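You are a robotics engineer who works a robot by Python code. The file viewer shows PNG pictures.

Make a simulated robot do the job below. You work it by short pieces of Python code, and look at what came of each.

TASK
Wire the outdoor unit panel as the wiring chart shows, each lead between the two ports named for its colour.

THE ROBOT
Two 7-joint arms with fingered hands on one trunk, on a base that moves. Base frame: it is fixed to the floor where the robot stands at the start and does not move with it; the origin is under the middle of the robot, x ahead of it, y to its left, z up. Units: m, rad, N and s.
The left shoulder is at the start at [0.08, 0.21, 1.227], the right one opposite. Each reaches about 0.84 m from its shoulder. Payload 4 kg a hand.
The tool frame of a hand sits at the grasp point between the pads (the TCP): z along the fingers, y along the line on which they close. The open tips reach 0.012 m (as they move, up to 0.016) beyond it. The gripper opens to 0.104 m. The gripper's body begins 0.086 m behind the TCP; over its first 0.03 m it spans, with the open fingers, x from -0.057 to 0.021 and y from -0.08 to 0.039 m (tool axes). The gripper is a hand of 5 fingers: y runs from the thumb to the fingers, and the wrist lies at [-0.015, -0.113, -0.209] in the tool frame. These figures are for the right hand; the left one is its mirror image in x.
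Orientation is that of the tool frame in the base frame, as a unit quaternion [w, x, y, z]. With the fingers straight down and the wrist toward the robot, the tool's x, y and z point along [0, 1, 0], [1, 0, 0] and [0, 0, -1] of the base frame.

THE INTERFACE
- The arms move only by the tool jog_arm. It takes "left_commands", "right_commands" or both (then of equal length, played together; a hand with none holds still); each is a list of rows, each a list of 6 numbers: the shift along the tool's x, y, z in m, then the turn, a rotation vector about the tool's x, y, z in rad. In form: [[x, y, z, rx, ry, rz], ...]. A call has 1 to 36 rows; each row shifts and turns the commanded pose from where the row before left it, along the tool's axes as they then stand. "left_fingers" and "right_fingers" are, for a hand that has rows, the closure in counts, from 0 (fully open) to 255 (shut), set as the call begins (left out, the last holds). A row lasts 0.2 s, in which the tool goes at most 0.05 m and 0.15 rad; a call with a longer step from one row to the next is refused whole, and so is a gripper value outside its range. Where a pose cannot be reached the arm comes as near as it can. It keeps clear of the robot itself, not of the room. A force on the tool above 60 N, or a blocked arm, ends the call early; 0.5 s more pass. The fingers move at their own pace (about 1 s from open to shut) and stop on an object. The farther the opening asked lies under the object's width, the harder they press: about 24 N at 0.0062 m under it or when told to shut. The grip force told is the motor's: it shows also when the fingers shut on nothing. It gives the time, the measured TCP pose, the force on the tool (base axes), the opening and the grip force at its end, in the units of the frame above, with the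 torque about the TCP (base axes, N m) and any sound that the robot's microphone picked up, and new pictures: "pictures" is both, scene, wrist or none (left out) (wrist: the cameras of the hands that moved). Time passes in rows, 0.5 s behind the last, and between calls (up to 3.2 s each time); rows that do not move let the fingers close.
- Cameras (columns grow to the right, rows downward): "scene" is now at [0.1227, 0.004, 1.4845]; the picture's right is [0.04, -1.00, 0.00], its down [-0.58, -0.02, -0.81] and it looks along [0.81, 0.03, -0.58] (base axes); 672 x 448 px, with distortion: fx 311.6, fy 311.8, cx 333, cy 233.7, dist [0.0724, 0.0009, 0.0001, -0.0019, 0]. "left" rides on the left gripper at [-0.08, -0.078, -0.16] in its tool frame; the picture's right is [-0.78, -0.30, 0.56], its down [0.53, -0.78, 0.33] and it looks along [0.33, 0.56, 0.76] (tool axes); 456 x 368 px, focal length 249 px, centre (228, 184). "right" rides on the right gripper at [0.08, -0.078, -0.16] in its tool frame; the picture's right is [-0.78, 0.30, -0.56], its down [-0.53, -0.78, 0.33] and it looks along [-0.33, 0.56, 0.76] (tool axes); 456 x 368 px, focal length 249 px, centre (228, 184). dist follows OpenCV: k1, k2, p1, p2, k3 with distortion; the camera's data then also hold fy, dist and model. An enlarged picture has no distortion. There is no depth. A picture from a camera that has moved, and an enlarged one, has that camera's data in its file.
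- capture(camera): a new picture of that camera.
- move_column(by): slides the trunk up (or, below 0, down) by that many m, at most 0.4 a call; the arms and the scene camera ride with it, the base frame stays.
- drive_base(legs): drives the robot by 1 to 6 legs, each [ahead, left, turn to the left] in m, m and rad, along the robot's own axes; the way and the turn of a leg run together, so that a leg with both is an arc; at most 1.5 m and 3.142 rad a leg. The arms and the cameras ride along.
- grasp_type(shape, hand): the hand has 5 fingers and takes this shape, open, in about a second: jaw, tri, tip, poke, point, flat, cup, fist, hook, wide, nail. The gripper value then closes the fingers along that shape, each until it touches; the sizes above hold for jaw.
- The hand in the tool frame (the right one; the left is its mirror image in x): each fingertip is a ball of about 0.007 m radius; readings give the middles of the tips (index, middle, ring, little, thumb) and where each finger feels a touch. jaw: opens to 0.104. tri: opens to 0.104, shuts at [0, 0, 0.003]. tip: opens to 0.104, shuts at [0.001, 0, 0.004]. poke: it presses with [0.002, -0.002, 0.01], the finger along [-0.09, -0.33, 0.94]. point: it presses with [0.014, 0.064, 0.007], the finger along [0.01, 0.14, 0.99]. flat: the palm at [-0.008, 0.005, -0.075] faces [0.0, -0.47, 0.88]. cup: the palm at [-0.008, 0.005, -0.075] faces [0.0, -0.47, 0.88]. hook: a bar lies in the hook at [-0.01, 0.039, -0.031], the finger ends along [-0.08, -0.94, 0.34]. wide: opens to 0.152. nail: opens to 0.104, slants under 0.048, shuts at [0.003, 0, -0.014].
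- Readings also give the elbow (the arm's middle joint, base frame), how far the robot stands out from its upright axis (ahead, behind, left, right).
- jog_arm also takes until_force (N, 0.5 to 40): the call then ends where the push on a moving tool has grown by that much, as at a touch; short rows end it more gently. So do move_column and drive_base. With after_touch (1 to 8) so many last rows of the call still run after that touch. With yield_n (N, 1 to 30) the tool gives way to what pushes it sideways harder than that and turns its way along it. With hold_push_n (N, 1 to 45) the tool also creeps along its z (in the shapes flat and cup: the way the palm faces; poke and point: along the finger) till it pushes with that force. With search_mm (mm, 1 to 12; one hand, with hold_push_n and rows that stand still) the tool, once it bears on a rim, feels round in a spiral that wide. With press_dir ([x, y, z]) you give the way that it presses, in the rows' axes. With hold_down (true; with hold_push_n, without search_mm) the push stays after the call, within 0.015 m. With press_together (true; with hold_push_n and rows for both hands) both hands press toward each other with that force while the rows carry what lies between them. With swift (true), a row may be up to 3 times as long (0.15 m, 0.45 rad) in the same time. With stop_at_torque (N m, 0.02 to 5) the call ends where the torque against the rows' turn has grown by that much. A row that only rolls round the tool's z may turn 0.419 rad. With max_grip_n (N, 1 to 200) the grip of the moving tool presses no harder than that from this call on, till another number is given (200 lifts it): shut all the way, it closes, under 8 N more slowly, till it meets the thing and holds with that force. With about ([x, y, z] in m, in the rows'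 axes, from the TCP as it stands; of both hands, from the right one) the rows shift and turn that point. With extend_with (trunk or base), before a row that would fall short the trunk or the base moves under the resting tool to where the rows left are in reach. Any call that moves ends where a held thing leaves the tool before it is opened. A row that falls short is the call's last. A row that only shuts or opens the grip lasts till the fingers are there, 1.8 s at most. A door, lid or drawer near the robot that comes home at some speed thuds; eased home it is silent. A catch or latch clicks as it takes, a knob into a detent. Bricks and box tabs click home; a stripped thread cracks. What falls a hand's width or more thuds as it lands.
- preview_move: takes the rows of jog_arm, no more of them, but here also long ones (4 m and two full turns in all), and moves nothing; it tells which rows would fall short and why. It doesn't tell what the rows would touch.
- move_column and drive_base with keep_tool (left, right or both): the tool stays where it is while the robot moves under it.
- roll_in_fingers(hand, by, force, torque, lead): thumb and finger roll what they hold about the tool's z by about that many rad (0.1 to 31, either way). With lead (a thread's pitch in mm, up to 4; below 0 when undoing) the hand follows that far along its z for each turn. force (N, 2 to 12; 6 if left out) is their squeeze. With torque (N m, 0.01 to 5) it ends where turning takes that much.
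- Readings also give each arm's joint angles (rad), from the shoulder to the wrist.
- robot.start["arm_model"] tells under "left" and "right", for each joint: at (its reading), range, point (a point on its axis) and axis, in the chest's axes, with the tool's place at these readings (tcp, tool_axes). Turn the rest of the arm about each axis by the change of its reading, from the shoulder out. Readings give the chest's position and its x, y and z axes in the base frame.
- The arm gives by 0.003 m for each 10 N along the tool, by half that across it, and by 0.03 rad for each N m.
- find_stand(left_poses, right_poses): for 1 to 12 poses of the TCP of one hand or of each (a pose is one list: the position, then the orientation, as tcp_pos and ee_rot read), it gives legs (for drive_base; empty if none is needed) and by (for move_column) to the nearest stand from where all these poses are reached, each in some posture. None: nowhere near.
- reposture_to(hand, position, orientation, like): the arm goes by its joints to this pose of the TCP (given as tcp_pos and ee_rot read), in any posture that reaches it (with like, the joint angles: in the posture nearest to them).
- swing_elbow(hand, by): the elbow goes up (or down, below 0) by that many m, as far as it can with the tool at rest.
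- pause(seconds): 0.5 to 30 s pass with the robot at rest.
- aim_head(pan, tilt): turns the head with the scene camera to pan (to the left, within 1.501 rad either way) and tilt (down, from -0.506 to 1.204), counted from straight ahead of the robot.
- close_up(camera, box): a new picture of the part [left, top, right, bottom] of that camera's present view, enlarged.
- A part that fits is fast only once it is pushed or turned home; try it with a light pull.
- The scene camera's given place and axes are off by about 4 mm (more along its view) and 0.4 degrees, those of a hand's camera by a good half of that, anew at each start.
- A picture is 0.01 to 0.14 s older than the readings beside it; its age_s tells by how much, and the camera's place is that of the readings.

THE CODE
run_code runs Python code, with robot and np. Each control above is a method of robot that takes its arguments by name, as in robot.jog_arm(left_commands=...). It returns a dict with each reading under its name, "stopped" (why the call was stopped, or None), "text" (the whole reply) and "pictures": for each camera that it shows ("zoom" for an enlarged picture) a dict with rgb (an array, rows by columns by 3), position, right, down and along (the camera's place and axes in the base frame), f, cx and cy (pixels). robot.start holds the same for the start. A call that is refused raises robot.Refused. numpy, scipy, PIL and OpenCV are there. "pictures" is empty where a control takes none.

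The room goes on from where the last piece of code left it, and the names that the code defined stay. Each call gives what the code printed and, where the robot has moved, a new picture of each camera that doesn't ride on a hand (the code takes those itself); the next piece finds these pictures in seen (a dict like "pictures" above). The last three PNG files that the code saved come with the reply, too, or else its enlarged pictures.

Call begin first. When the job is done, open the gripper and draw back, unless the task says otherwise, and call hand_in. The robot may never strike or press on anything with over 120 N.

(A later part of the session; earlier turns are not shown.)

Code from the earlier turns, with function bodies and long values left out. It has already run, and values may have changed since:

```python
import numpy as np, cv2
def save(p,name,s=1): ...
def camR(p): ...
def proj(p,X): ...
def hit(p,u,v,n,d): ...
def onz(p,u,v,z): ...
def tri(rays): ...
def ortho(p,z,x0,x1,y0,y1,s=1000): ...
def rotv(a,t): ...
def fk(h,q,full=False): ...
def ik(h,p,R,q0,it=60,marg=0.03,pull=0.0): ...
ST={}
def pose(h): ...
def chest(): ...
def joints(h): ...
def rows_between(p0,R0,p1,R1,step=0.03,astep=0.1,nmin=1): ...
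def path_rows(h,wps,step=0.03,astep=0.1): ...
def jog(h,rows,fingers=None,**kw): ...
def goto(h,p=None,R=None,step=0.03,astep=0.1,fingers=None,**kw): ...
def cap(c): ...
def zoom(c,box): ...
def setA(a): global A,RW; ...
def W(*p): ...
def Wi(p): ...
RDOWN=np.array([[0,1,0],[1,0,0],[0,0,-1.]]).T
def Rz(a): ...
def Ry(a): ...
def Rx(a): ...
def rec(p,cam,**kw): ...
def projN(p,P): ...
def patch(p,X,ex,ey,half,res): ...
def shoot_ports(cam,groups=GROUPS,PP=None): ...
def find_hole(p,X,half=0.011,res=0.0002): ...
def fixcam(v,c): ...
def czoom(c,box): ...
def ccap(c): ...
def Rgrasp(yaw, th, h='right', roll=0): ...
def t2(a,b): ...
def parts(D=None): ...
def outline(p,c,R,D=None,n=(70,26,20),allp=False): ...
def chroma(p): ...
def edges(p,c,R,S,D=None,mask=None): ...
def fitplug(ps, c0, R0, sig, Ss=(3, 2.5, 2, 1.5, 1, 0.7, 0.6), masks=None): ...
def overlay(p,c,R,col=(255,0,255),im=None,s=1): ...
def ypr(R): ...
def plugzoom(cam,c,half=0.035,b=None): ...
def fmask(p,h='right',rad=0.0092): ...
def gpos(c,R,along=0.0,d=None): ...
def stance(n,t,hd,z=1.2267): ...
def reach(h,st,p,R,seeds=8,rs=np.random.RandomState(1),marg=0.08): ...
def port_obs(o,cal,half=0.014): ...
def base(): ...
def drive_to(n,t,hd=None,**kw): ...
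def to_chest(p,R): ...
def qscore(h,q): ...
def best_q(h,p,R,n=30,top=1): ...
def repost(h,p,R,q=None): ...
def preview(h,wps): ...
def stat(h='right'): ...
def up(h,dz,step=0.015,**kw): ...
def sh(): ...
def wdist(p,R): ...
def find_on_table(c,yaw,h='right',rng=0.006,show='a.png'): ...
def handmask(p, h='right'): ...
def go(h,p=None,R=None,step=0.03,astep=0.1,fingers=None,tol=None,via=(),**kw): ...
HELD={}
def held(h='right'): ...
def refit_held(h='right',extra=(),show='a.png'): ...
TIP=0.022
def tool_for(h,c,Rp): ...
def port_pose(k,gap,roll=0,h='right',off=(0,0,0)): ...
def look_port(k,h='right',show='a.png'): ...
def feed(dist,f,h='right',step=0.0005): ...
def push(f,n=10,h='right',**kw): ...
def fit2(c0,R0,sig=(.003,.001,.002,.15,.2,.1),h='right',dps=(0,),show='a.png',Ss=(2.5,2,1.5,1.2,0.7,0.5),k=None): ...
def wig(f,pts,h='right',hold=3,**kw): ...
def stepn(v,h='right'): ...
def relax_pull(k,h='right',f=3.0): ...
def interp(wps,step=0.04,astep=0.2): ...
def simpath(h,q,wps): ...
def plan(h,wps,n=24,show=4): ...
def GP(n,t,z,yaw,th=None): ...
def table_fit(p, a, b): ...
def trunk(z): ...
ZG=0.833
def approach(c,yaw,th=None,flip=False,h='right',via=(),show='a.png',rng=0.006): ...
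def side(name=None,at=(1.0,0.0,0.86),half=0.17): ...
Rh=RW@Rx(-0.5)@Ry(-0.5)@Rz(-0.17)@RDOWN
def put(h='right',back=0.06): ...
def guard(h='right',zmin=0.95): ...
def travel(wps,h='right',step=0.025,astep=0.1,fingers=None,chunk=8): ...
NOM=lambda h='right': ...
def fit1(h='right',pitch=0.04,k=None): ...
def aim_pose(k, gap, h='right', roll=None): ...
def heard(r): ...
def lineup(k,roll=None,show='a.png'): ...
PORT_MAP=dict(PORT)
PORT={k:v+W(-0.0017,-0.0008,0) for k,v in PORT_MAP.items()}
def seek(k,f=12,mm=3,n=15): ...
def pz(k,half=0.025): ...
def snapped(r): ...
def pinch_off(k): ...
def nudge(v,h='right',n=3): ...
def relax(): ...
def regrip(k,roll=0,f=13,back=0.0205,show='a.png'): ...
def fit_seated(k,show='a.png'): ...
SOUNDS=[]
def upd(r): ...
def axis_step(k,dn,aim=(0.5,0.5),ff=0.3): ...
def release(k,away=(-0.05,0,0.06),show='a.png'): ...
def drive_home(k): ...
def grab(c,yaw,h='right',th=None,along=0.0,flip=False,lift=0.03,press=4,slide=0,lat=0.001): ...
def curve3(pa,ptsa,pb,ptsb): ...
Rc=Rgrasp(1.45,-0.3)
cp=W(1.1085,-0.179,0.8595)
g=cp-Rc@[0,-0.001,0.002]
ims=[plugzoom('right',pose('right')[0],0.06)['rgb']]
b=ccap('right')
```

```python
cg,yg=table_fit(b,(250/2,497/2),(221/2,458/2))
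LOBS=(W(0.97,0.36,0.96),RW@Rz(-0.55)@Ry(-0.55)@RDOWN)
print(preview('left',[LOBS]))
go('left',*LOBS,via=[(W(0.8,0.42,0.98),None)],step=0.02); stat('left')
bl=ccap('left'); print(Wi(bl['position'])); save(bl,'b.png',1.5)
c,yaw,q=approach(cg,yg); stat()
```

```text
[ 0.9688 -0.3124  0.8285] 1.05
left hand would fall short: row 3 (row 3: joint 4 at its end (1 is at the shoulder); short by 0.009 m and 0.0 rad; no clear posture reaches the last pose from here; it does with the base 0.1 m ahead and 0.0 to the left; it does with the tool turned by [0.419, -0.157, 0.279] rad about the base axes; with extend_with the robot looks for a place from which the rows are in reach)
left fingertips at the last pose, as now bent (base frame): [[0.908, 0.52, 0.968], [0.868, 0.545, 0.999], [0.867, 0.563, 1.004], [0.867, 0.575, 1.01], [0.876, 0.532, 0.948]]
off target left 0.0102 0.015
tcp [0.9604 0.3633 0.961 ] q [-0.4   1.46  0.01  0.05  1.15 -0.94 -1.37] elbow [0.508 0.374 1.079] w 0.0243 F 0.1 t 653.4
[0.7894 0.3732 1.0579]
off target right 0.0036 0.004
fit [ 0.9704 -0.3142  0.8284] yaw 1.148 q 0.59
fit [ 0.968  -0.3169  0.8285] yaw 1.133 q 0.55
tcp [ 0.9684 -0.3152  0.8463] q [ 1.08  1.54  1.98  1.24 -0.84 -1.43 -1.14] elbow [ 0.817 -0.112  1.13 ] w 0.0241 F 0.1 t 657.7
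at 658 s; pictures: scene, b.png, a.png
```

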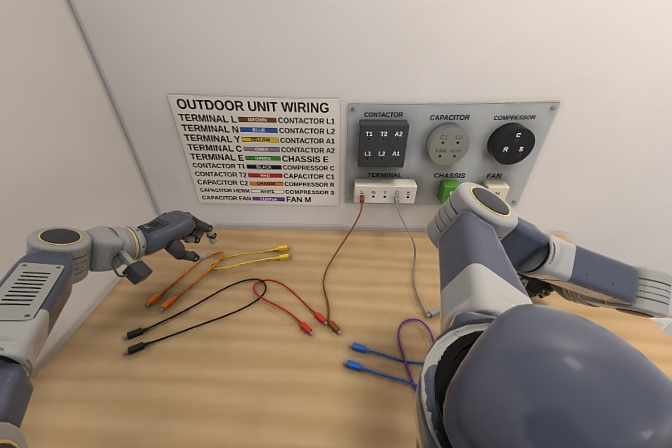

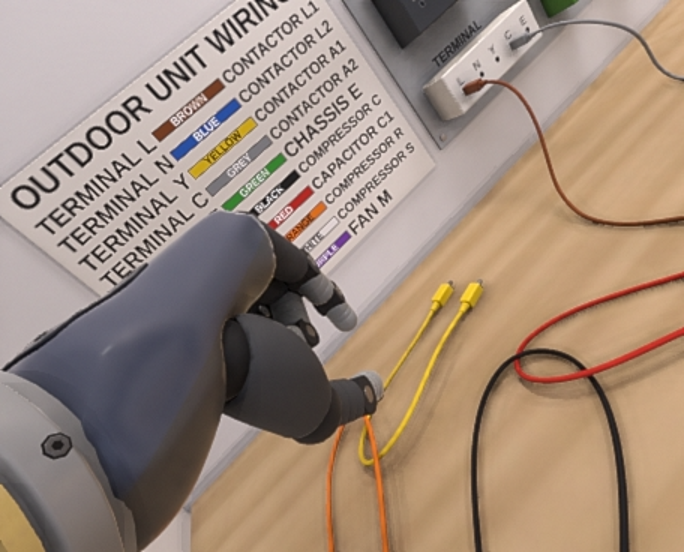

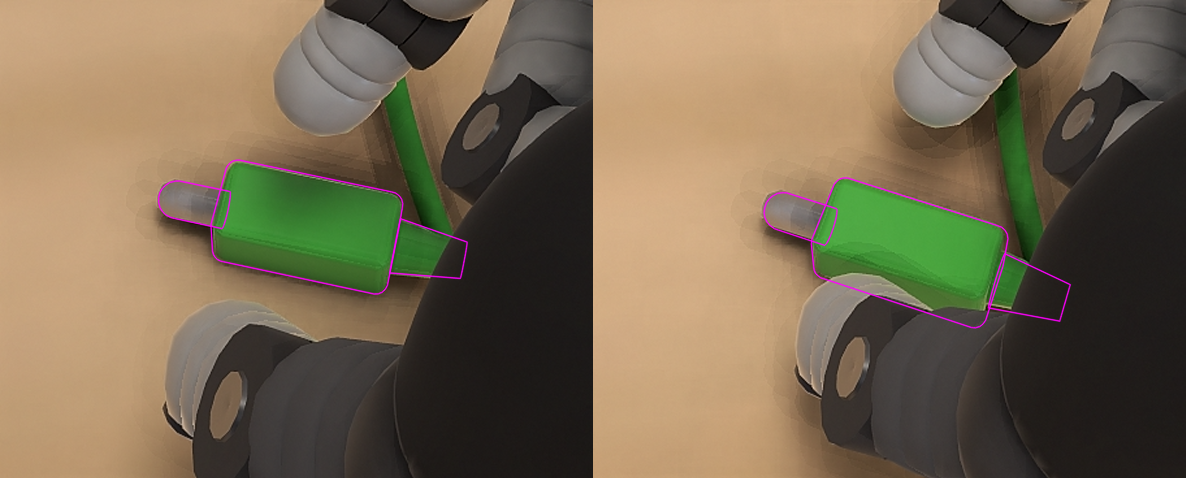

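```python
def left_at(wr,yaw,pit):
    R=RW@Rz(yaw)@Ry(-pit)@RDOWN; return W(wr)-R@[0.015,-0.113,-0.209],R
go('left',*left_at((0.75,0.47,1.0),-0.85,0.68),step=0.02); stat('left')
open('lib9.py','w').write('''
def chroma_l(p,wl):
    c=chroma(p); c[...,2]*=wl/0.035; return c
def shiftcam(p,d):
    q=dict(p); q['cx']=p['cx']+d[0]; q['cy']=p['cy']+d[1]; q.pop('chr',None); return q
def ring_shift(p,X,maxmm=4.0):
    # picture shift that lays the hole's ring on the picture
    im=cv2.GaussianBlur(np.log(np.array(p['rgb']).astype(np.float32)+12),(0,0),0.7); a=np.linspace(0,2*np.pi,36,endpoint=False)
    e=np.cos(a)[:,None]*W(0,1,0)+np.sin(a)[:,None]*W(0,0,1)
    ui,um,uo=[projN(p,X+r*e)-0.5 for r in (0.0024,0.0036,0.005)]
    n=int(maxmm*0.001*p['f']/np.linalg.norm(X-p['position'])); st=max(1,n//14)*0.5; g=np.arange(-n,n+.01,st); G=np.stack(np.meshgrid(g,g),-1).reshape(-1,1,2)
    S=lambda u:cv2.remap(im,(G+u)[...,0].astype(np.float32),(G+u)[...,1].astype(np.float32),cv2.INTER_LINEAR,borderMode=cv2.BORDER_REPLICATE)
    I,M,O=S(ui),S(um),S(uo); f=lambda d:np.minimum(np.linalg.norm(d,axis=2),0.35)
    sc=(np.clip((M-I).mean(2),-0.25,0.25)+0.5*f(I-M)+0.5*f(M-O)).mean(1)-0.5*I.std(1).mean(1); i=sc.argmax()
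    return G[i,0],float(sc[i])
def ringdraw(im,p,X,s):
    a=np.linspace(0,2*np.pi,40); ring=X+0.0036*(np.cos(a)[:,None]*W(0,1,0)+np.sin(a)[:,None]*W(0,0,1))
    cv2.polylines(im,[((projN(p,ring)*s-.5)*16).astype(np.int32)],True,(0,255,255),1,cv2.LINE_AA,4); return im
def measure(k,reg=True,useleft=True):
    h='right'; tp,tR=pose(h); cl,Rl=HELD[h]; ft=np.array(ST['right_fingertips'])
    cl0,Rl0=GRASP0; B=Rl0.T@Rl; yw=np.arctan2(B[1,0],B[0,0]); R0=tR@Rl0@Rz(yw)
    c0=tp+tR@cl0+R0[:,0]*((cl-cl0)@Rl0[:,0]); c0=c0+tR[:,1]*((ft[0][1]+ft[4][1])/2-cl0[1])
    mid=(c0+PORT[k])/2; z=plugzoom(h,mid,0.03); zl=plugzoom('left',mid,0.03)
    m=fmask(z,h,0.0078)|handmask(z); ml=fmask(zl,h,0.0088)
    d,s=ring_shift(z,PORT[k],3.0); dl,sl=ring_shift(zl,PORT_MAP[k],4.5)
    z['chr']=chroma_l(z,0.05); zl2=shiftcam(zl,dl) if sl>0.12 else zl; zl2['chr']=chroma_l(zl2,0.12)
    best=None
    for dy,dp,dx in ((0,0,0),(-0.08,0,0),(0.08,0,0),(0,0.08,0),(0,-0.08,0),(0,0,0.002),(0,0,-0.002)):
        f=fitplug([z,zl2] if useleft else [z],c0+R0[:,0]*dx,R0@Rz(dy)@Ry(dp),[.003,.001,.001,.05,.07 if useleft else .02,.12],Ss=(2.5,2,1.2,0.7,0.5),masks=[m,ml])
        if best is None or f[2]>best[2]+0.02: best=f
    c,R,q=best; HELD[h]=(tR.T@(c-tp),tR.T@R); tip=c+R[:,0]*TIP
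    # where the hole is, in the frame of this picture
    X=PORT[k].copy()
    if s>0.1: X=X+camR(z)@np.r_[d/z['f']*((X-z['position'])@z['along']),0]
    X[2]=PORT[k][2]; X=hit(z,*proj(shiftcam(z,d if s>0.1 else [0,0]),PORT[k]),[0,0,1],PORT[k][2])
    e=(Wi(tip)-Wi(X))*1000
    print('held',(HELD[h][0]*1000).round(1),'tip-hole',e.round(1),'yaw,pitch',ypr(R)[:2].round(3),'q',round(q,2),'ring',((Wi(X)-Wi(PORT[k]))*1000).round(1),round(s,2),'left',(dl/zl['f']*np.linalg.norm(mid-zl['position'])*1000).round(1),round(sl,2),'g',ST['right_gripper_force'])
    im=np.concatenate([ringdraw(overlay(z,c,R,s=1.3),z,X,1.3),ringdraw(overlay(zl2,c,R,s=1.3),zl2,PORT_MAP[k],1.3)],1)
    return e,c,R,im
def correct(e,c,R,gap,turn=True):
    tp,tR=pose('right'); tip=c+R[:,0]*TIP; ax=np.cross(R[:,0],W(1,0,0)); s=np.linalg.norm(ax)
    D=rotv(ax/s,min(np.arcsin(s),0.15)) if turn and s>0.02 else np.eye(3)
    tip2=tip-W(e/1000)+W(-gap,0,0)
    go('right',tip2+D@(tp-tip),D@tR,step=0.004)
def lineup(k,show='a.png',useleft=True):
    go('right',*aim_pose(k,0.012),step=0.01)
    e,c,R,a=measure(k,useleft=useleft); correct(e,c,R,0.0045)
    for it in range(3):
        e,c,R,b=measure(k,useleft=useleft)
        if np.hypot(e[1],e[2])<1.0 and np.abs(ypr(R)[:2]).max()<0.06: break
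        if it<2: correct(e,c,R,0.004,turn=np.abs(ypr(R)[:2]).max()>0.04)
    if show: save(np.concatenate([a,b],0),show)
    global LASTE; LASTE=(e,pose('right')[0]); return e
''')
exec(open('lib9.py').read())
c,yaw,q,im=find_on_table(c,yaw,rng=0.002,show=None)
if grab(c,yaw,along=-0.003,lift=0.04):
    GRASP0=HELD['right']
    if travel([GP(0.93,-0.2,0.94,0.7),GP(1.02,-0.11,0.97,0.1),aim_pose('E',0.04)],step=0.015): lineup('E'); stat()
```

```text
tcp [0.8806 0.2951 0.9087] q [-0.41  1.07  0.05  0.54  1.26 -1.26 -1.46] elbow [0.468 0.354 0.973] w 0.0243 F 0.0 t 659.5
fit [ 0.9679 -0.3168  0.8285] yaw 1.133 q 0.54
touch at [ 0.9676 -0.3207  0.8329] aim [ 0.9667 -0.3218  0.833 ]
z 0.8318 w 0.0009 in hand [ 0.0005 -0.0014  0.0043] Fz 5.0
off target right 0.0032 0
travel: err 0.0015 0.005 lowest elbow 1.1248
held [ 2.7 -1.4  4.5] tip-hole [-10.9   1.1   3.5] yaw,pitch [-0.013  0.104] q 0.35 ring [-0.6 -1.   0. ] 0.56 left [2.5 2.2] 0.3 g 11.0
held [ 2.5 -1.8  6. ] tip-hole [-3.9 -1.6 -3.7] yaw,pitch [-0.031 -0.075] q 0.33 ring [-0.7  1.1  0. ] 0.38 left [2.5 2.3] 0.27 g 11.0
held [ 2.5 -2.5  3.7] tip-hole [-4.6  1.   3.3] yaw,pitch [0.01  0.026] q 0.39 ring [-0.2  0.9  0. ] 0.5 left [2.5 2.5] 0.3 g 10.6
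held [ 2.9 -1.7  6.9] tip-hole [-2.8 -2.  -4.1] yaw,pitch [-0.003 -0.015] q 0.27 ring [0.9 1.7 0. ] 0.5 left [2.5 2.3] 0.28 g 10.9
tcp [ 1.1764 -0.1112  0.9607] q [ 0.26  1.57  1.54  0.91 -2.03 -0.9   1.49] elbow [0.775 0.131 1.128] w 0.001 F 10.9 t 680.4
at 680 s; pictures: scene, a.png
```

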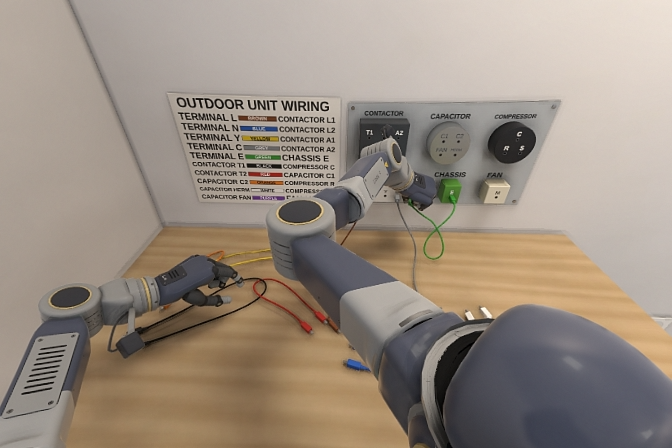

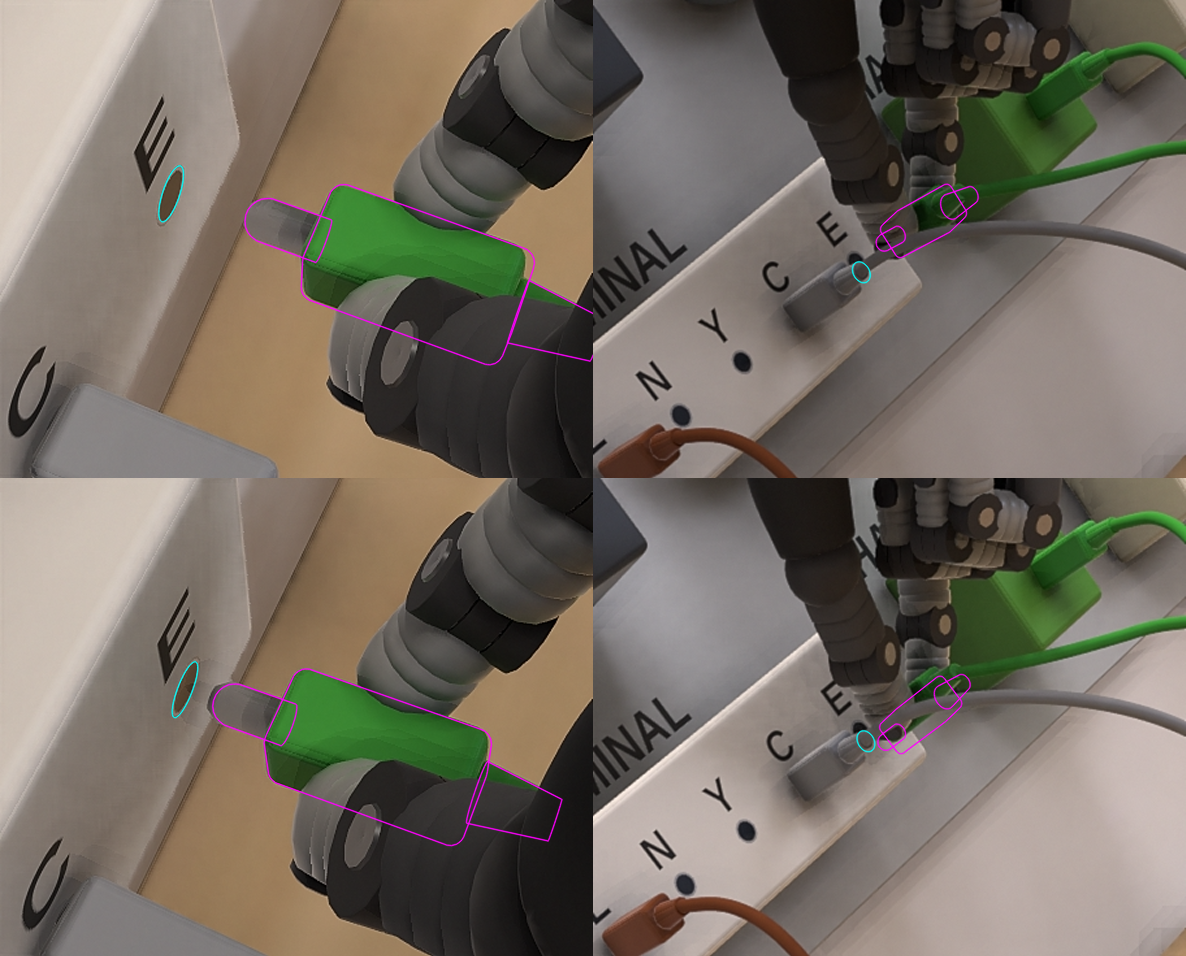

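```python
open('lib9.py','a').write('''
FILLED=set(['L','C','chE'])
def reg_left(zl):
    ds=[]
    for k in PORT_MAP:
        if k in FILLED: continue
        uv=proj(zl,PORT_MAP[k])
        if 20<uv[0]<436 and 20<uv[1]<348:
            f=find_hole(zl,PORT_MAP[k],0.009)
            if f and f[2]>12: ds.append(proj(zl,f[0])-uv)
    return (np.median(ds,0) if ds else np.zeros(2)),len(ds)
def measure(k,**kw):
    h='right'; tp,tR=pose(h); cl,Rl=HELD[h]; ft=np.array(ST['right_fingertips'])
    cl0,Rl0=GRASP0; B=Rl0.T@Rl; yw=np.arctan2(B[1,0],B[0,0]); R0=tR@Rl0@Rz(yw)
    c0=tp+tR@cl0+R0[:,0]*((cl-cl0)@Rl0[:,0]); c0=c0+tR[:,1]*((ft[0][1]+ft[4][1])/2-cl0[1])
    mid=(c0+PORT[k])/2; z=plugzoom(h,mid,0.03); zl=plugzoom('left',mid,0.03)
    m=fmask(z,h,0.0078)|handmask(z)
    d,s=ring_shift(z,PORT[k],3.0); dl,nl=reg_left(zl); zl2=shiftcam(zl,dl)
    z['chr']=chroma_l(z,0.05); best=None
    for dy,dx in ((0,0),(-0.08,0),(0.08,0),(0,0.002),(0,-0.002)):
        f=fitplug([z],c0+R0[:,0]*dx,R0@Rz(dy),[.003,.002,.0001,.05,.003,.12],Ss=(2.5,2,1.2,0.7,0.5),masks=[m])
        if best is None or f[2]>best[2]+0.02: best=f
    c,R,q=best; HELD[h]=(tR.T@(c-tp),tR.T@R); tip=c+R[:,0]*TIP
    X=hit(z,*proj(shiftcam(z,d if s>0.2 else [0,0]),PORT[k]),[0,0,1],PORT[k][2])
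    e=(Wi(tip)-Wi(X))*1000
    print('held',(HELD[h][0]*1000).round(1),'tip-hole',e.round(1),'yaw,pitch',ypr(R)[:2].round(3),'q',round(q,2),'ring',((Wi(X)-Wi(PORT[k]))*1000).round(1),round(s,2),'left',dl.round(1),nl,'g',ST['right_gripper_force'])
    im=np.concatenate([ringdraw(overlay(z,c,R,s=1.3),z,X,1.3),ringdraw(overlay(zl2,c,R,s=1.3),zl2,PORT_MAP[k],1.3)],1)
    return e,c,R,im
def lineup(k,show='a.png',roll=None):
    HELD['right']=GRASP0
    go('right',*aim_pose(k,0.012,roll=roll),step=0.01)
    e,c,R,a=measure(k); correct(e,c,R,0.004)
    for it in range(3):
        e,c,R,b=measure(k)
        if np.hypot(e[1],e[2])<1.0 and np.abs(ypr(R)[:2]).max()<0.06: break
        if it<2: correct(e,c,R,0.0035,turn=np.abs(ypr(R)[:2]).max()>0.04)
    if show: save(b,show)
    global LASTE; LASTE=(e,pose('right')[0]); return e
''')
exec(open('lib9.py').read())
lineup('E'); stat(); print(ST['right_fingertips'])
```

```text
held [ 2.7 -0.9  5.8] tip-hole [-10.9  -2.1   1. ] yaw,pitch [-0.048 -0.   ] q 0.45 ring [ 0.6 -0.1  0. ] 0.58 left [ 1.9 -2.3] 2 g 10.9
held [ 0.4 -1.3  4.3] tip-hole [-4.6  0.8  0.2] yaw,pitch [-0.008  0.   ] q 0.42 ring [-1.4 -0.4  0. ] 0.52 left [ 1.3 -2.2] 2 g 10.6
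tcp [ 1.1757 -0.11    0.9637] q [ 0.23  1.56  1.55  0.96 -2.02 -0.85  1.48] elbow [0.772 0.136 1.128] w 0.001 F 10.6 t 682.1
[[0.0022, 0.01, 0.0051], [-0.0082, -0.0024, -0.0583], [-0.0246, -0.0031, -0.0661], [-0.0371, -0.0047, -0.0706], [0.0022, -0.012, 0.0037]]
at 682 s; pictures: scene, a.png
```

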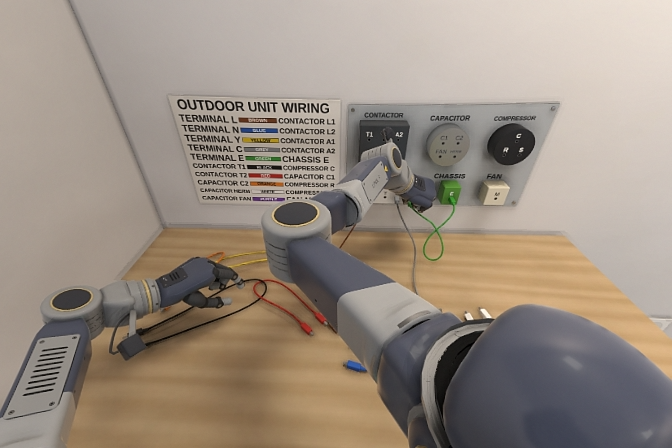

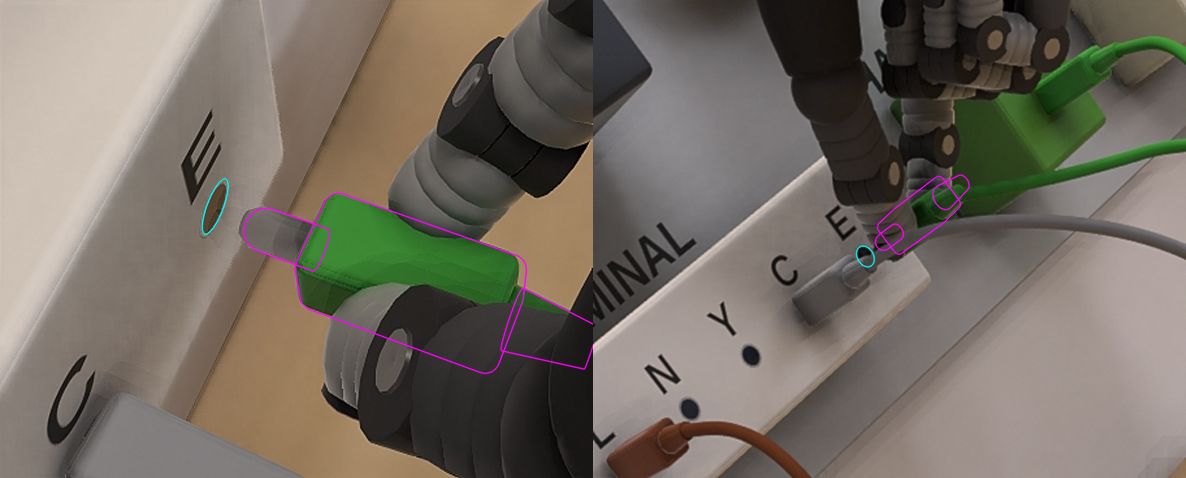

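```python
open('lib9.py','a').write('''
def feel(k,show='a.png'):
    e0,p0=LASTE
    p,R=pose('right'); jog('right',rows_between(p,R,p+W(0.009-e0[0]/1000,0,0),R,0.0005),until_force=2.5)
    e=e0+(Wi(pose('right')[0])-Wi(p0))*1000; print('first touch: tip by arm',e.round(1),'F',Wi(ST['right_wrist_force']).round(1),'pinch',pinch_off(k).round(1))
    e2,c,R,im=measure(k)
    if show: save(im,show)
    return e,e2
def push_home(k,tries=3):
    n0=len(SOUNDS); got=lambda: any('snap' in s for t,s in SOUNDS[n0:])
    for it in range(tries):
        o=pinch_off(k); F=Wi(ST['right_wrist_force']); dF=12+F[0]
        d=np.clip([0.7-o[1]+0.25*dF,(1.0-0.8*it)-o[2]-0.1*dF],-3,3.5)
        wig(12,[tuple(d*s) for s in (0.17,0.33,0.5,0.67,0.83,1)],hold=3); print('  pinch',pinch_off(k).round(1))
        if got(): return True
        if pinch_off(k)[0]>-13.5: break
    return False
''')
exec(open('lib9.py').read())
feel('E')
```

```text
first touch: tip by arm [ 0.2  0.4 -0.4] F [-0.7  0.7  1.3] pinch [-21.8   0.6   0.2]
held [ 2.5 -3.4  5.6] tip-hole [ 0.8 -0.9 -0.4] yaw,pitch [-0.    -0.002] q 0.42 ring [0.4 3.2 0. ] 0.37 left [ 1.7 -2.3] 2 g 15.9
at 685 s; pictures: scene, a.png
```

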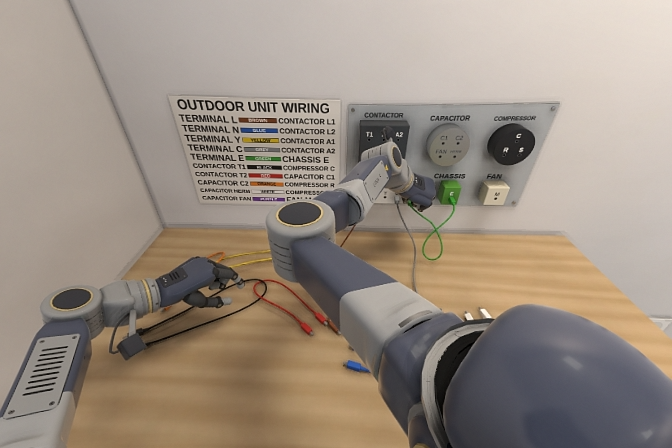

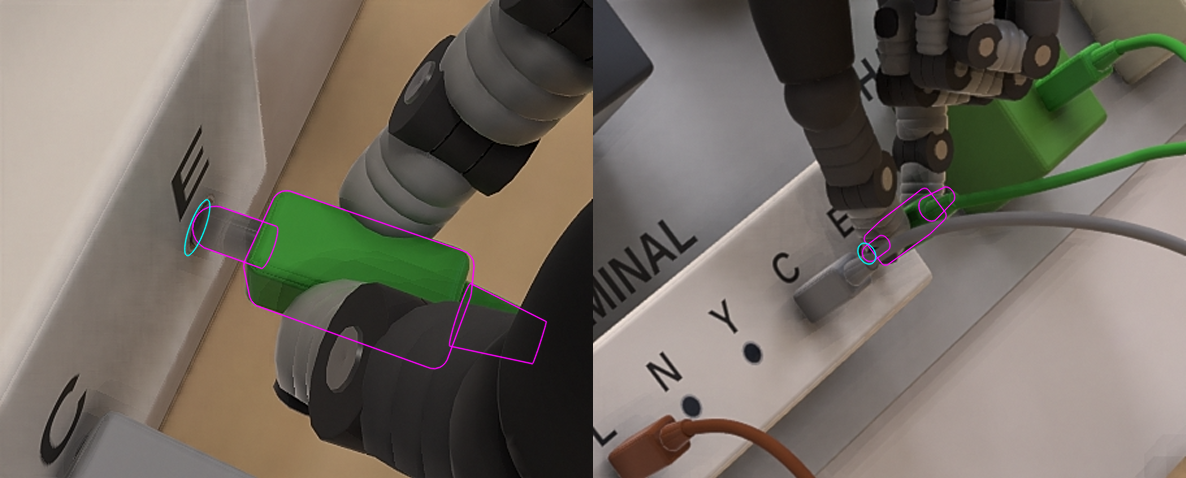

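```python
open('lib9.py','a').write('''
def coax(k,e,n=8,fmax=4.5,goal=3.8):
    p0=pose('right')[0]; F,r=nudge((0,0,0))
    for i in range(n):
        lat=np.clip(F[1:]*0.6,-0.9,0.9)*(np.abs(F[1:])>0.25); dn=0.9 if F[0]>-fmax+1.5 else (0.3 if F[0]>-fmax else -0.2)
        F,r=nudge((dn/1000,(lat[0]+0.2*dn)/1000,lat[1]/1000)); ee=e+(Wi(pose('right')[0])-Wi(p0))*1000
        print('  tip',ee.round(1),'F',F.round(1),'g',ST['right_gripper_force'])
        if ee[0]>goal: break
    return ee
''')
exec(open('lib9.py').read())
ee=coax('E',np.array([0.4,0,-0.4])); e2,c,R,im=measure('E'); save(im,'a.png')
```

```text
tip [1.5 1.  1.2] F [-1.   0.4  0.3] g 11.0
  tip [2.3 1.3 0.3] F [-2.1 -1.2  0.2] g 13.5
  tip [2.7 0.7 0.3] F [-2.   0.2  0.7] g 10.4
  tip [4.2 1.4 1.8] F [-4.4 -0.2  0.5] g 23.8
held [-0.  0.  4.] tip-hole [1.7 0.6 1.8] yaw,pitch [-0.002 -0.003] q 0.36 ring [ 0.4 -0.4  0. ] 0.36 left [ 1.7 -2.7] 2 g 23.8
at 691 s; pictures: scene, a.png
```

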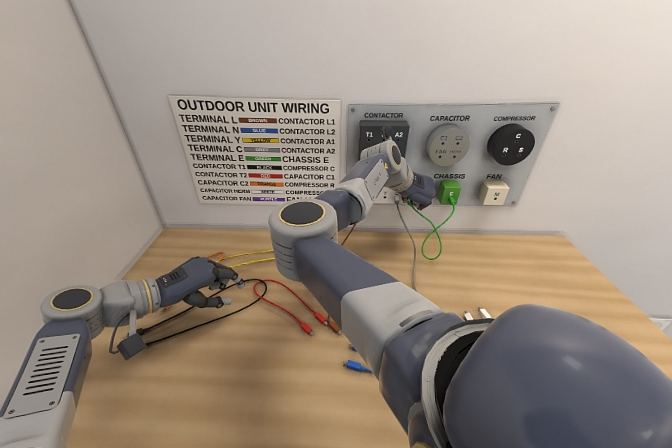

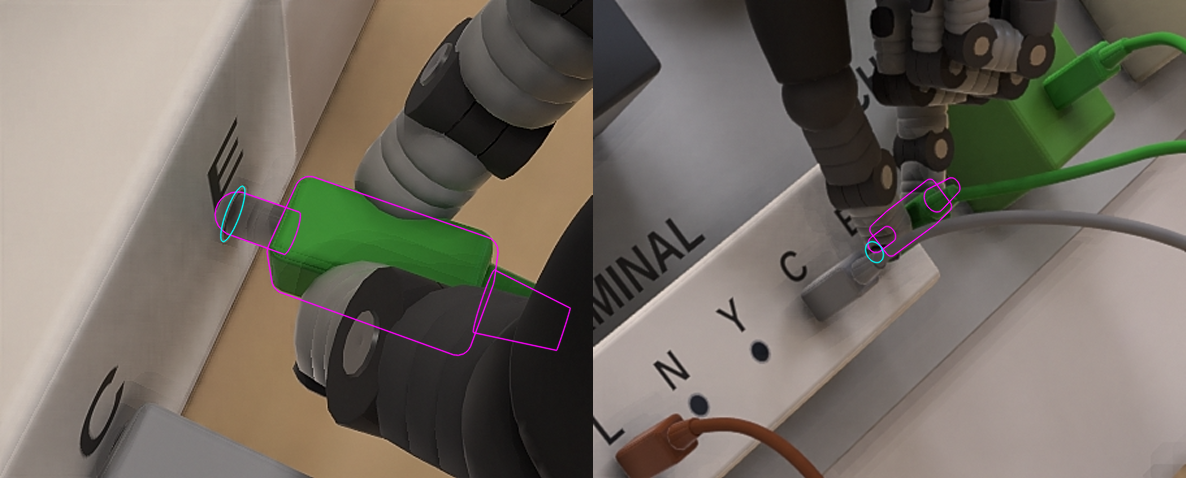

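```python
ZP=0.8272
open('lib9.py','a').write('''
def push_home(k,tries=3,z0=2.0):
    n0=len(SOUNDS); got=lambda: any('snap' in s for t,s in SOUNDS[n0:])
    for it in range(tries):
        o=pinch_off(k); F=Wi(ST['right_wrist_force']); dF=12+F[0]
        d=np.clip([(1.0,1.5,0)[it%3]-o[1]+0.25*dF,(z0-1.0*it)-o[2]-0.1*dF],-2.5,3.5)
        wig(12,[tuple(d*s) for s in (0.17,0.33,0.5,0.67,0.83,1)],hold=3); print('  pinch',pinch_off(k).round(1))
        if got(): return True
        if pinch_off(k)[0]>-13.0: break
    return False
''')
exec(open('lib9.py').read()); ok=push_home('E',tries=2); print(ok); save(pz('E'),'b.png',1.3)
```

```text
moved [ 3.8461 -0.0858 -1.    ] F [-10.7679  -1.1015   1.7   ] [-9.9892 -1.6284  1.51  ] w 0.0018 24.5
  pinch [-15.7   0.3   1.1]
>> 694.8 heard: snap
moved [ 2.6642  1.2458 -0.1   ] F [-10.1052  -1.9327   1.9   ] [-8.816  -2.2776  1.25  ] w 0.0019 23.7
['heard: snap']
  pinch [-11.9   1.7   1.9]
True
at 695 s; pictures: scene, b.png
```

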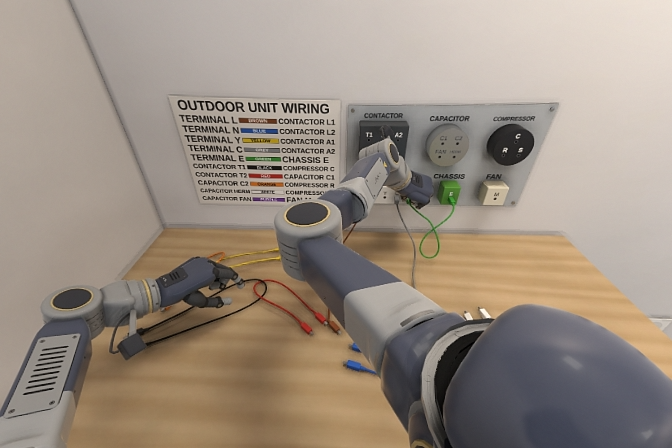

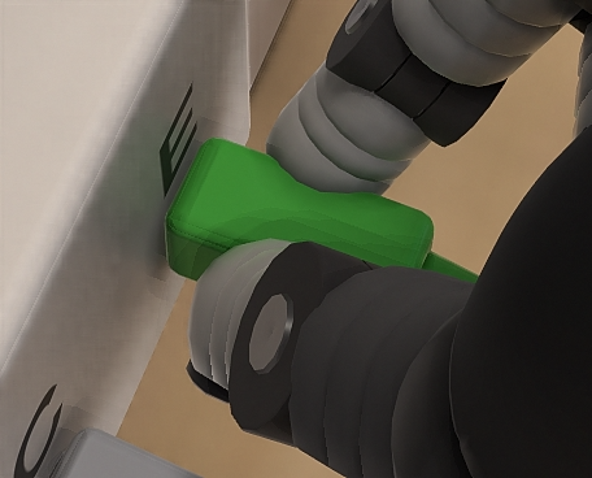

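```python
release('E'); FILLED.add('E')
def trunk(z,keep='right'):
    d=z-ST['chest position'][2]
    assert keep=='both' or pose('left')[0][2]+d>0.895
    if abs(d)>0.012: upd(robot.move_column(by=float(d),keep_tool=keep))
    print('chest z',ST['chest position'][2],'left z',pose('left')[0][2])
go('right',W(0.95,-0.15,1.03),Rgrasp(0.8,0.3),fingers=195)
trunk(1.3)
yp=3.2
for sgn,name in ((1,'cw'),(-1,'ccw')):
    y0=yp if sgn>0 else yp-2*np.pi
    wps=[GP(0.682,-0.108,0.93,y0),GP(0.682,-0.108,ZG,y0),GP(0.72,-0.13,0.95,y0),GP(0.8,-0.2,0.98,y0*0.6),GP(0.92,-0.27,0.98,y0*0.25),GP(1.05,-0.33,0.97,0)]
    print(name); o=plan('right',wps,n=30,show=3)
```

```text
off target right 0.0037 0.007
chest z 1.3 left z 1.0767
cw
ok 4.45 [-0.85 -0.84  1.5   1.58  1.57 -1.95 -1.19] elbow [ 0.52 -0.26  1.1 ] end [-1.39 -0.79  2.14  1.24 -0.03 -1.2   1.82] 25
ok 4.46 [-0.85 -0.83  1.5   1.58  1.57 -1.95 -1.19] elbow [ 0.52 -0.26  1.1 ] end [-1.39 -0.79  2.14  1.24 -0.03 -1.2   1.82] 25
ok 4.46 [-0.85 -0.83  1.5   1.58  1.57 -1.95 -1.19] elbow [ 0.52 -0.26  1.1 ] end [-1.39 -0.79  2.14  1.24 -0.03 -1.2   1.82] 25
ccw
ok 3.38 [0.49 1.27 2.03 1.58 1.49 1.86 0.31] elbow [0.8  0.06 1.22] end [ 0.58  1.39  1.93  1.24  1.96  0.35 -2.72] 25
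ok 3.7 [0.5  1.29 2.05 1.58 1.47 1.84 0.31] elbow [0.8  0.06 1.22] end [ 0.63  1.49  2.09  1.24  1.94  0.25 -2.87] 25
ok 3.81 [0.45 1.18 1.95 1.58 1.58 1.95 0.3 ] elbow [0.79 0.07 1.19] end [ 0.55  1.31  1.83  1.24  2.    0.43 -2.64] 25
at 707 s; pictures: scene, a.png
```

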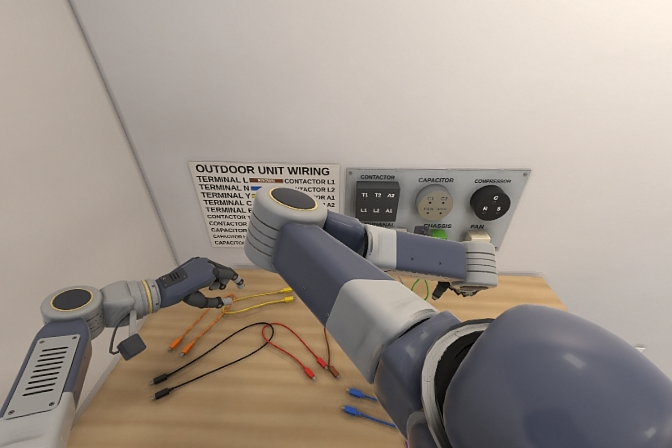

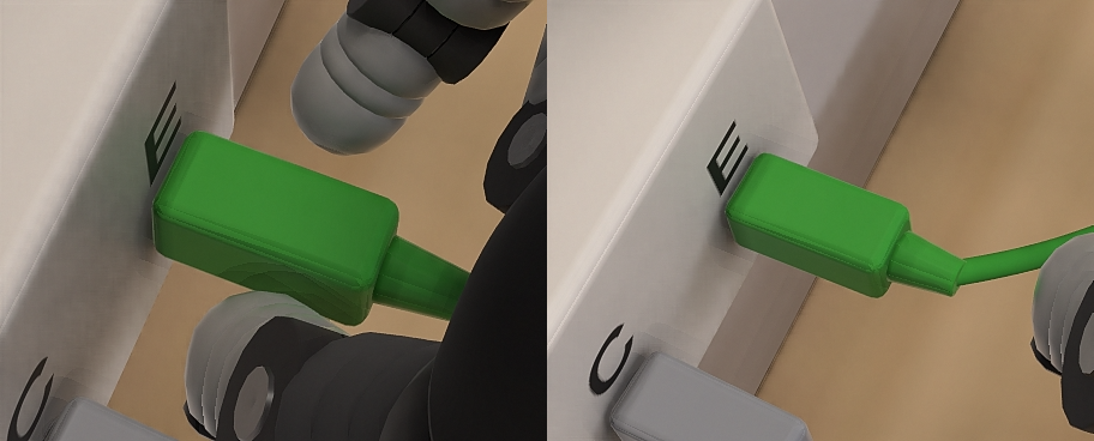

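```python
cpu=W(0.682,-0.108,ZP); hy=0.08
wps=[GP(0.8,-0.15,1.0,0.5,0.1),GP(0.69,-0.108,0.93,hy,0),GP(0.682,-0.108,ZG,hy,0),GP(0.72,-0.12,0.95,0.4,0),GP(0.82,-0.15,1.12,1.2,0),(W(0.88,-0.12,1.36),Rh),(W(1.0,-0.42,1.34),Rh)]
pv_=preview('right',wps); print(pv_)
if 'every row' in pv_ and travel(wps[:2]):
    c,yaw,q=approach(cpu,hy-np.pi,0,True); stat()
```

```text
every row is in reach
right fingertips at the last pose, as now bent (base frame): [[1.078, -0.231, 1.347], [1.03, -0.227, 1.379], [1.024, -0.24, 1.389], [1.019, -0.249, 1.398], [1.044, -0.24, 1.328]]
travel: err 0.0012 0.004 lowest elbow 1.3174
off target right 0.0032 0.005
fit [ 0.685  -0.1107  0.8272] yaw -2.991 q 0.89
fit [ 0.6851 -0.1115  0.8272] yaw -2.992 q 0.8
tcp [ 0.6848 -0.1099  0.8473] q [-0.87  1.05  2.56  2.06 -1.05 -0.62  0.82] elbow [0.491 0.229 1.164] w 0.024 F 0.1 t 714.6
at 715 s; pictures: scene, a.png
```

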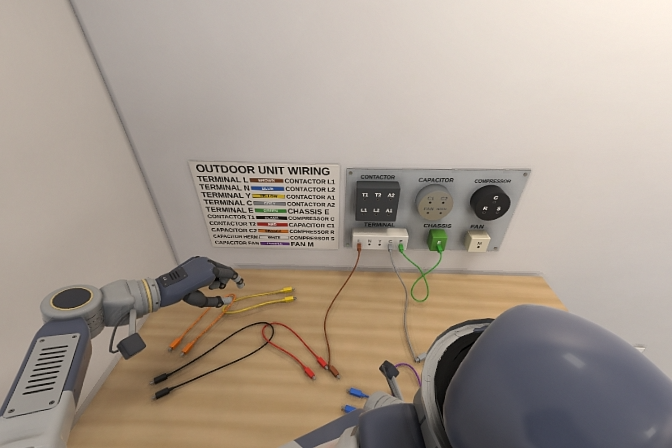

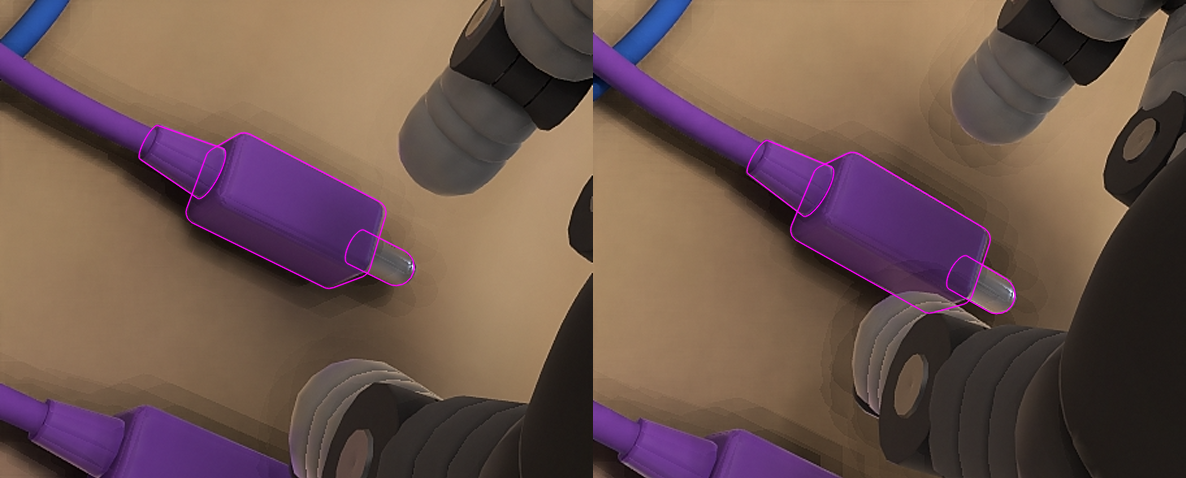

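```python
ims=[]
if grab(c,yaw,th=0,flip=True,lift=0.04,press=0):
    travel(wps[3:5],step=0.015); ims.append(czoom('scene',[300,290,480,410])['rgb'])
    travel([(W(0.88,-0.14,1.25),Rh)],step=0.015); ims.append(czoom('scene',[300,328,480,448])['rgb'])
    save(np.concatenate(ims,1),'a.png'); stat(); save(cap('right'),'b.png',1.5)
```

```text
touch at [ 0.6873 -0.1136  0.8315] aim [ 0.6852 -0.1125  0.833 ]
z 0.8323 w 0.0028 in hand [-0.0019 -0.0036  0.0051] Fz 5.3
travel: err 0.003 0.009 lowest elbow 1.0439
travel: err 0.0036 0.01 lowest elbow 1.1522
tcp [ 0.8796 -0.1365  1.2507] q [ 0.11  1.1   0.88  2.44 -0.56 -1.67 -1.21] elbow [0.722 0.137 1.152] w 0.0024 F 23.6 t 731.8
at 732 s; pictures: scene, a.png, b.png
```

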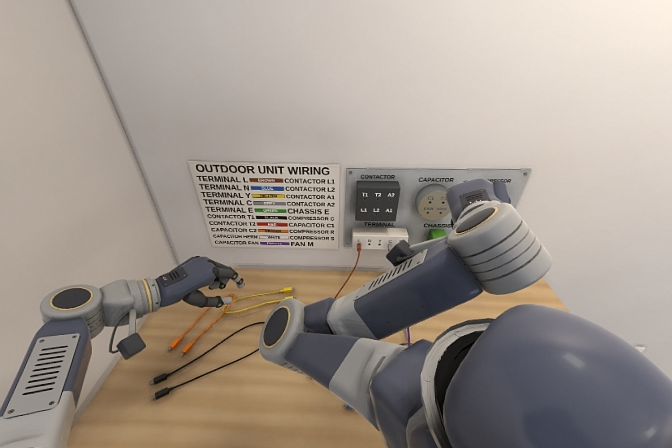

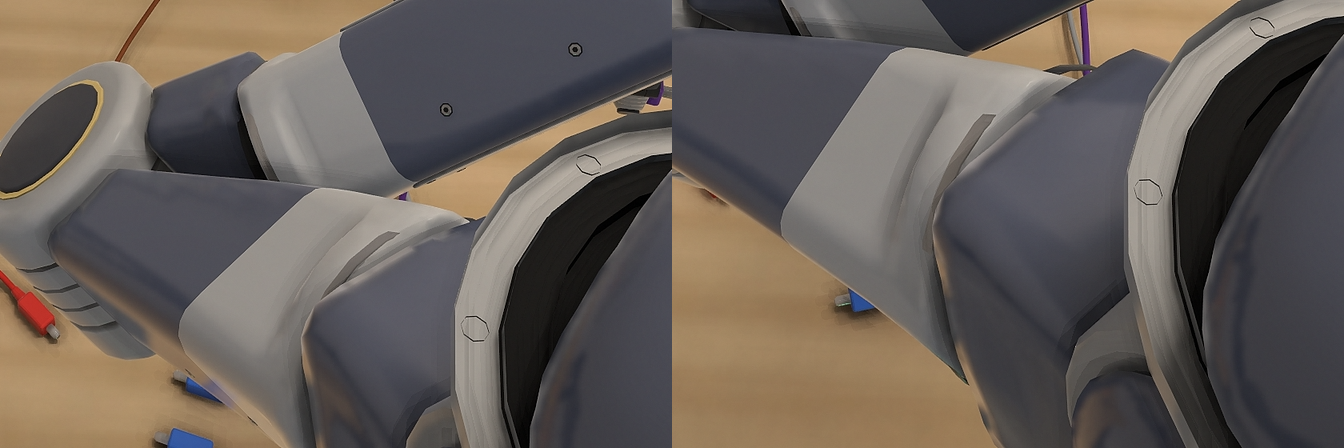

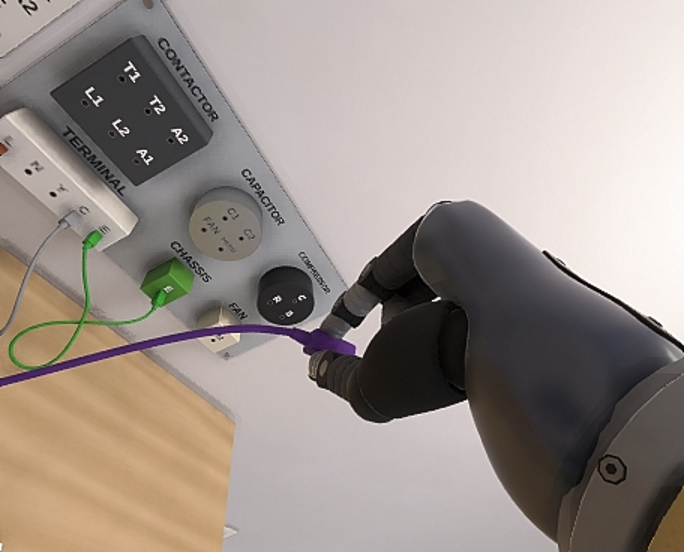

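```python
go('left',*left_at((0.7,0.5,1.06),-1.25,0.5),step=0.02); stat('left'); save(cap('left'),'a.png',2)
```

```text
tcp [0.7495 0.3066 0.9303] q [-0.29  0.91 -0.06  0.47  1.18 -1.61 -1.8 ] elbow [0.43  0.368 1.098] w 0.0243 F 0.0 t 738.0
at 738 s; pictures: scene, a.png
```

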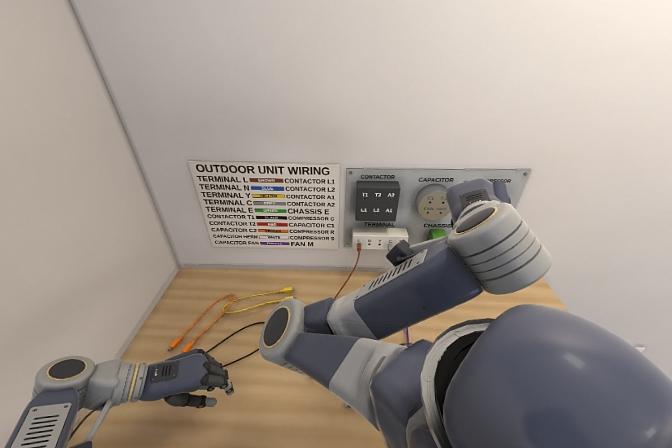

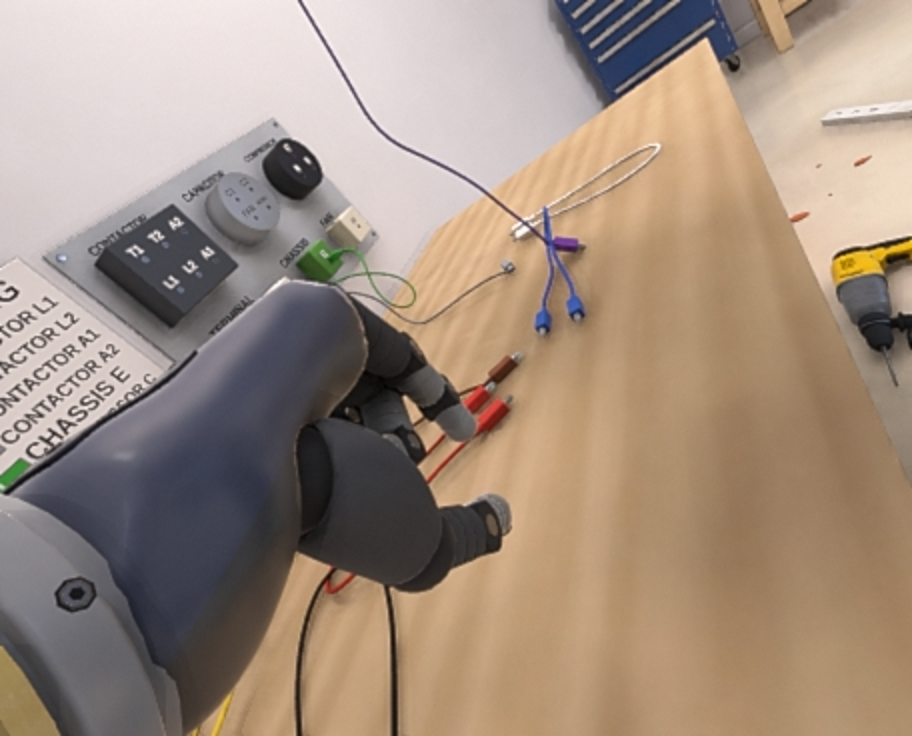

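```python
ims=[]
for pp in [(0.87,-0.13,1.3),(0.86,-0.13,1.34),(0.86,-0.13,1.39)]:
    go('right',W(pp),Rh,step=0.008); ims.append(side(at=(0.8,-0.07,0.88),half=0.1))
save(np.concatenate(ims,1),'a.png',1.2); stat()
```

```text
off target right 0.0035 0.004
tcp [ 0.8594 -0.1304  1.3895] q [ 0.03  1.76  0.55  2.18 -1.18 -1.72 -1.4 ] elbow [0.736 0.177 1.337] w 0.0025 F 24.2 t 747.1
at 747 s; pictures: scene, a.png
```

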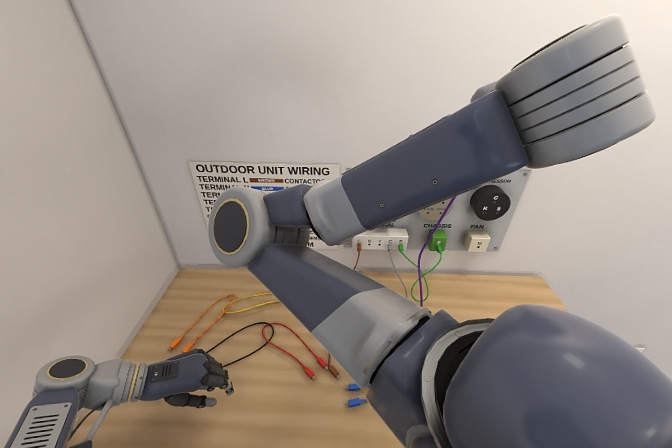

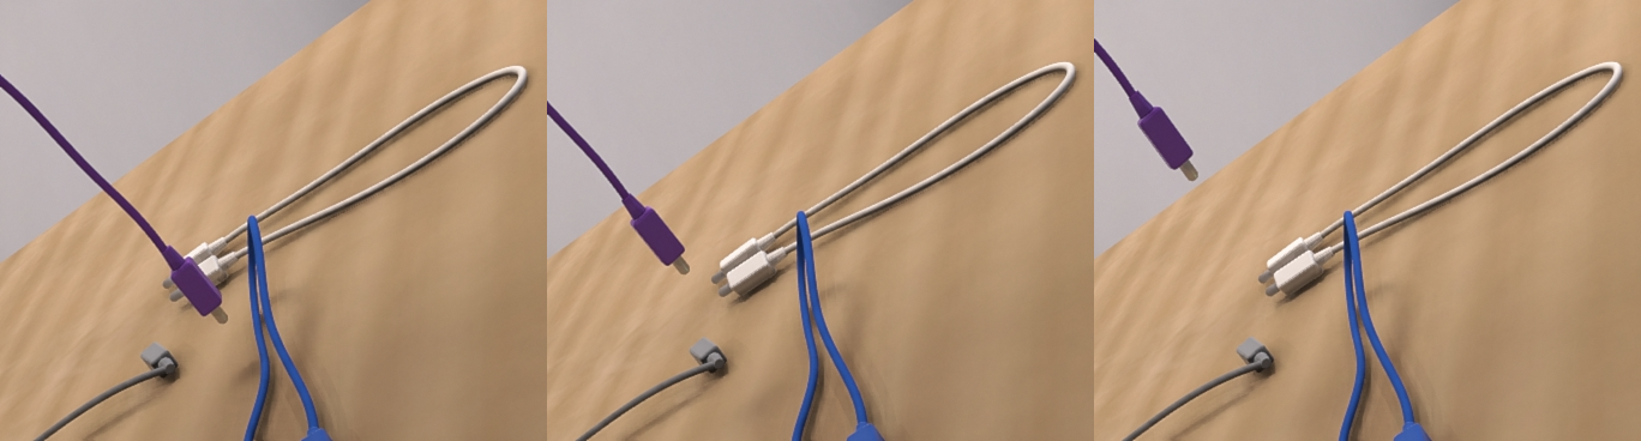

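```python
travel([(W(0.97,-0.3,1.37),Rh),(W(1.02,-0.41,1.34),Rh)],step=0.012); upd(robot.pause(seconds=1.5))
ims=[side(at=(0.95,-0.4,0.88),half=0.16)]
travel([(W(1.0,-0.42,1.28),Rh),(W(0.93,-0.43,1.2),Rh)],step=0.012); ims.append(side(at=(0.95,-0.4,0.88),half=0.16))
trunk(1.16,'both')
travel([GP(0.85,-0.47,1.02,1.8,0)],step=0.012); ims.append(cap('right')['rgb'])
save(np.concatenate(ims,1),'a.png',1.2); stat()
```

```text
travel: err 0.002 0.003 lowest elbow 1.3464
travel: err 0.0017 0.005 lowest elbow 1.2848
chest z 1.1868 left z 0.9315
travel: err 0.0034 0.006 lowest elbow 1.1698
tcp [ 0.8509 -0.4668  1.0194] q [ 1.47  1.52  1.3   0.93 -0.7  -1.87 -1.66] elbow [ 0.767 -0.213  1.17 ] w 0.0028 F 24.2 t 771.0
at 771 s; pictures: scene, a.png
```

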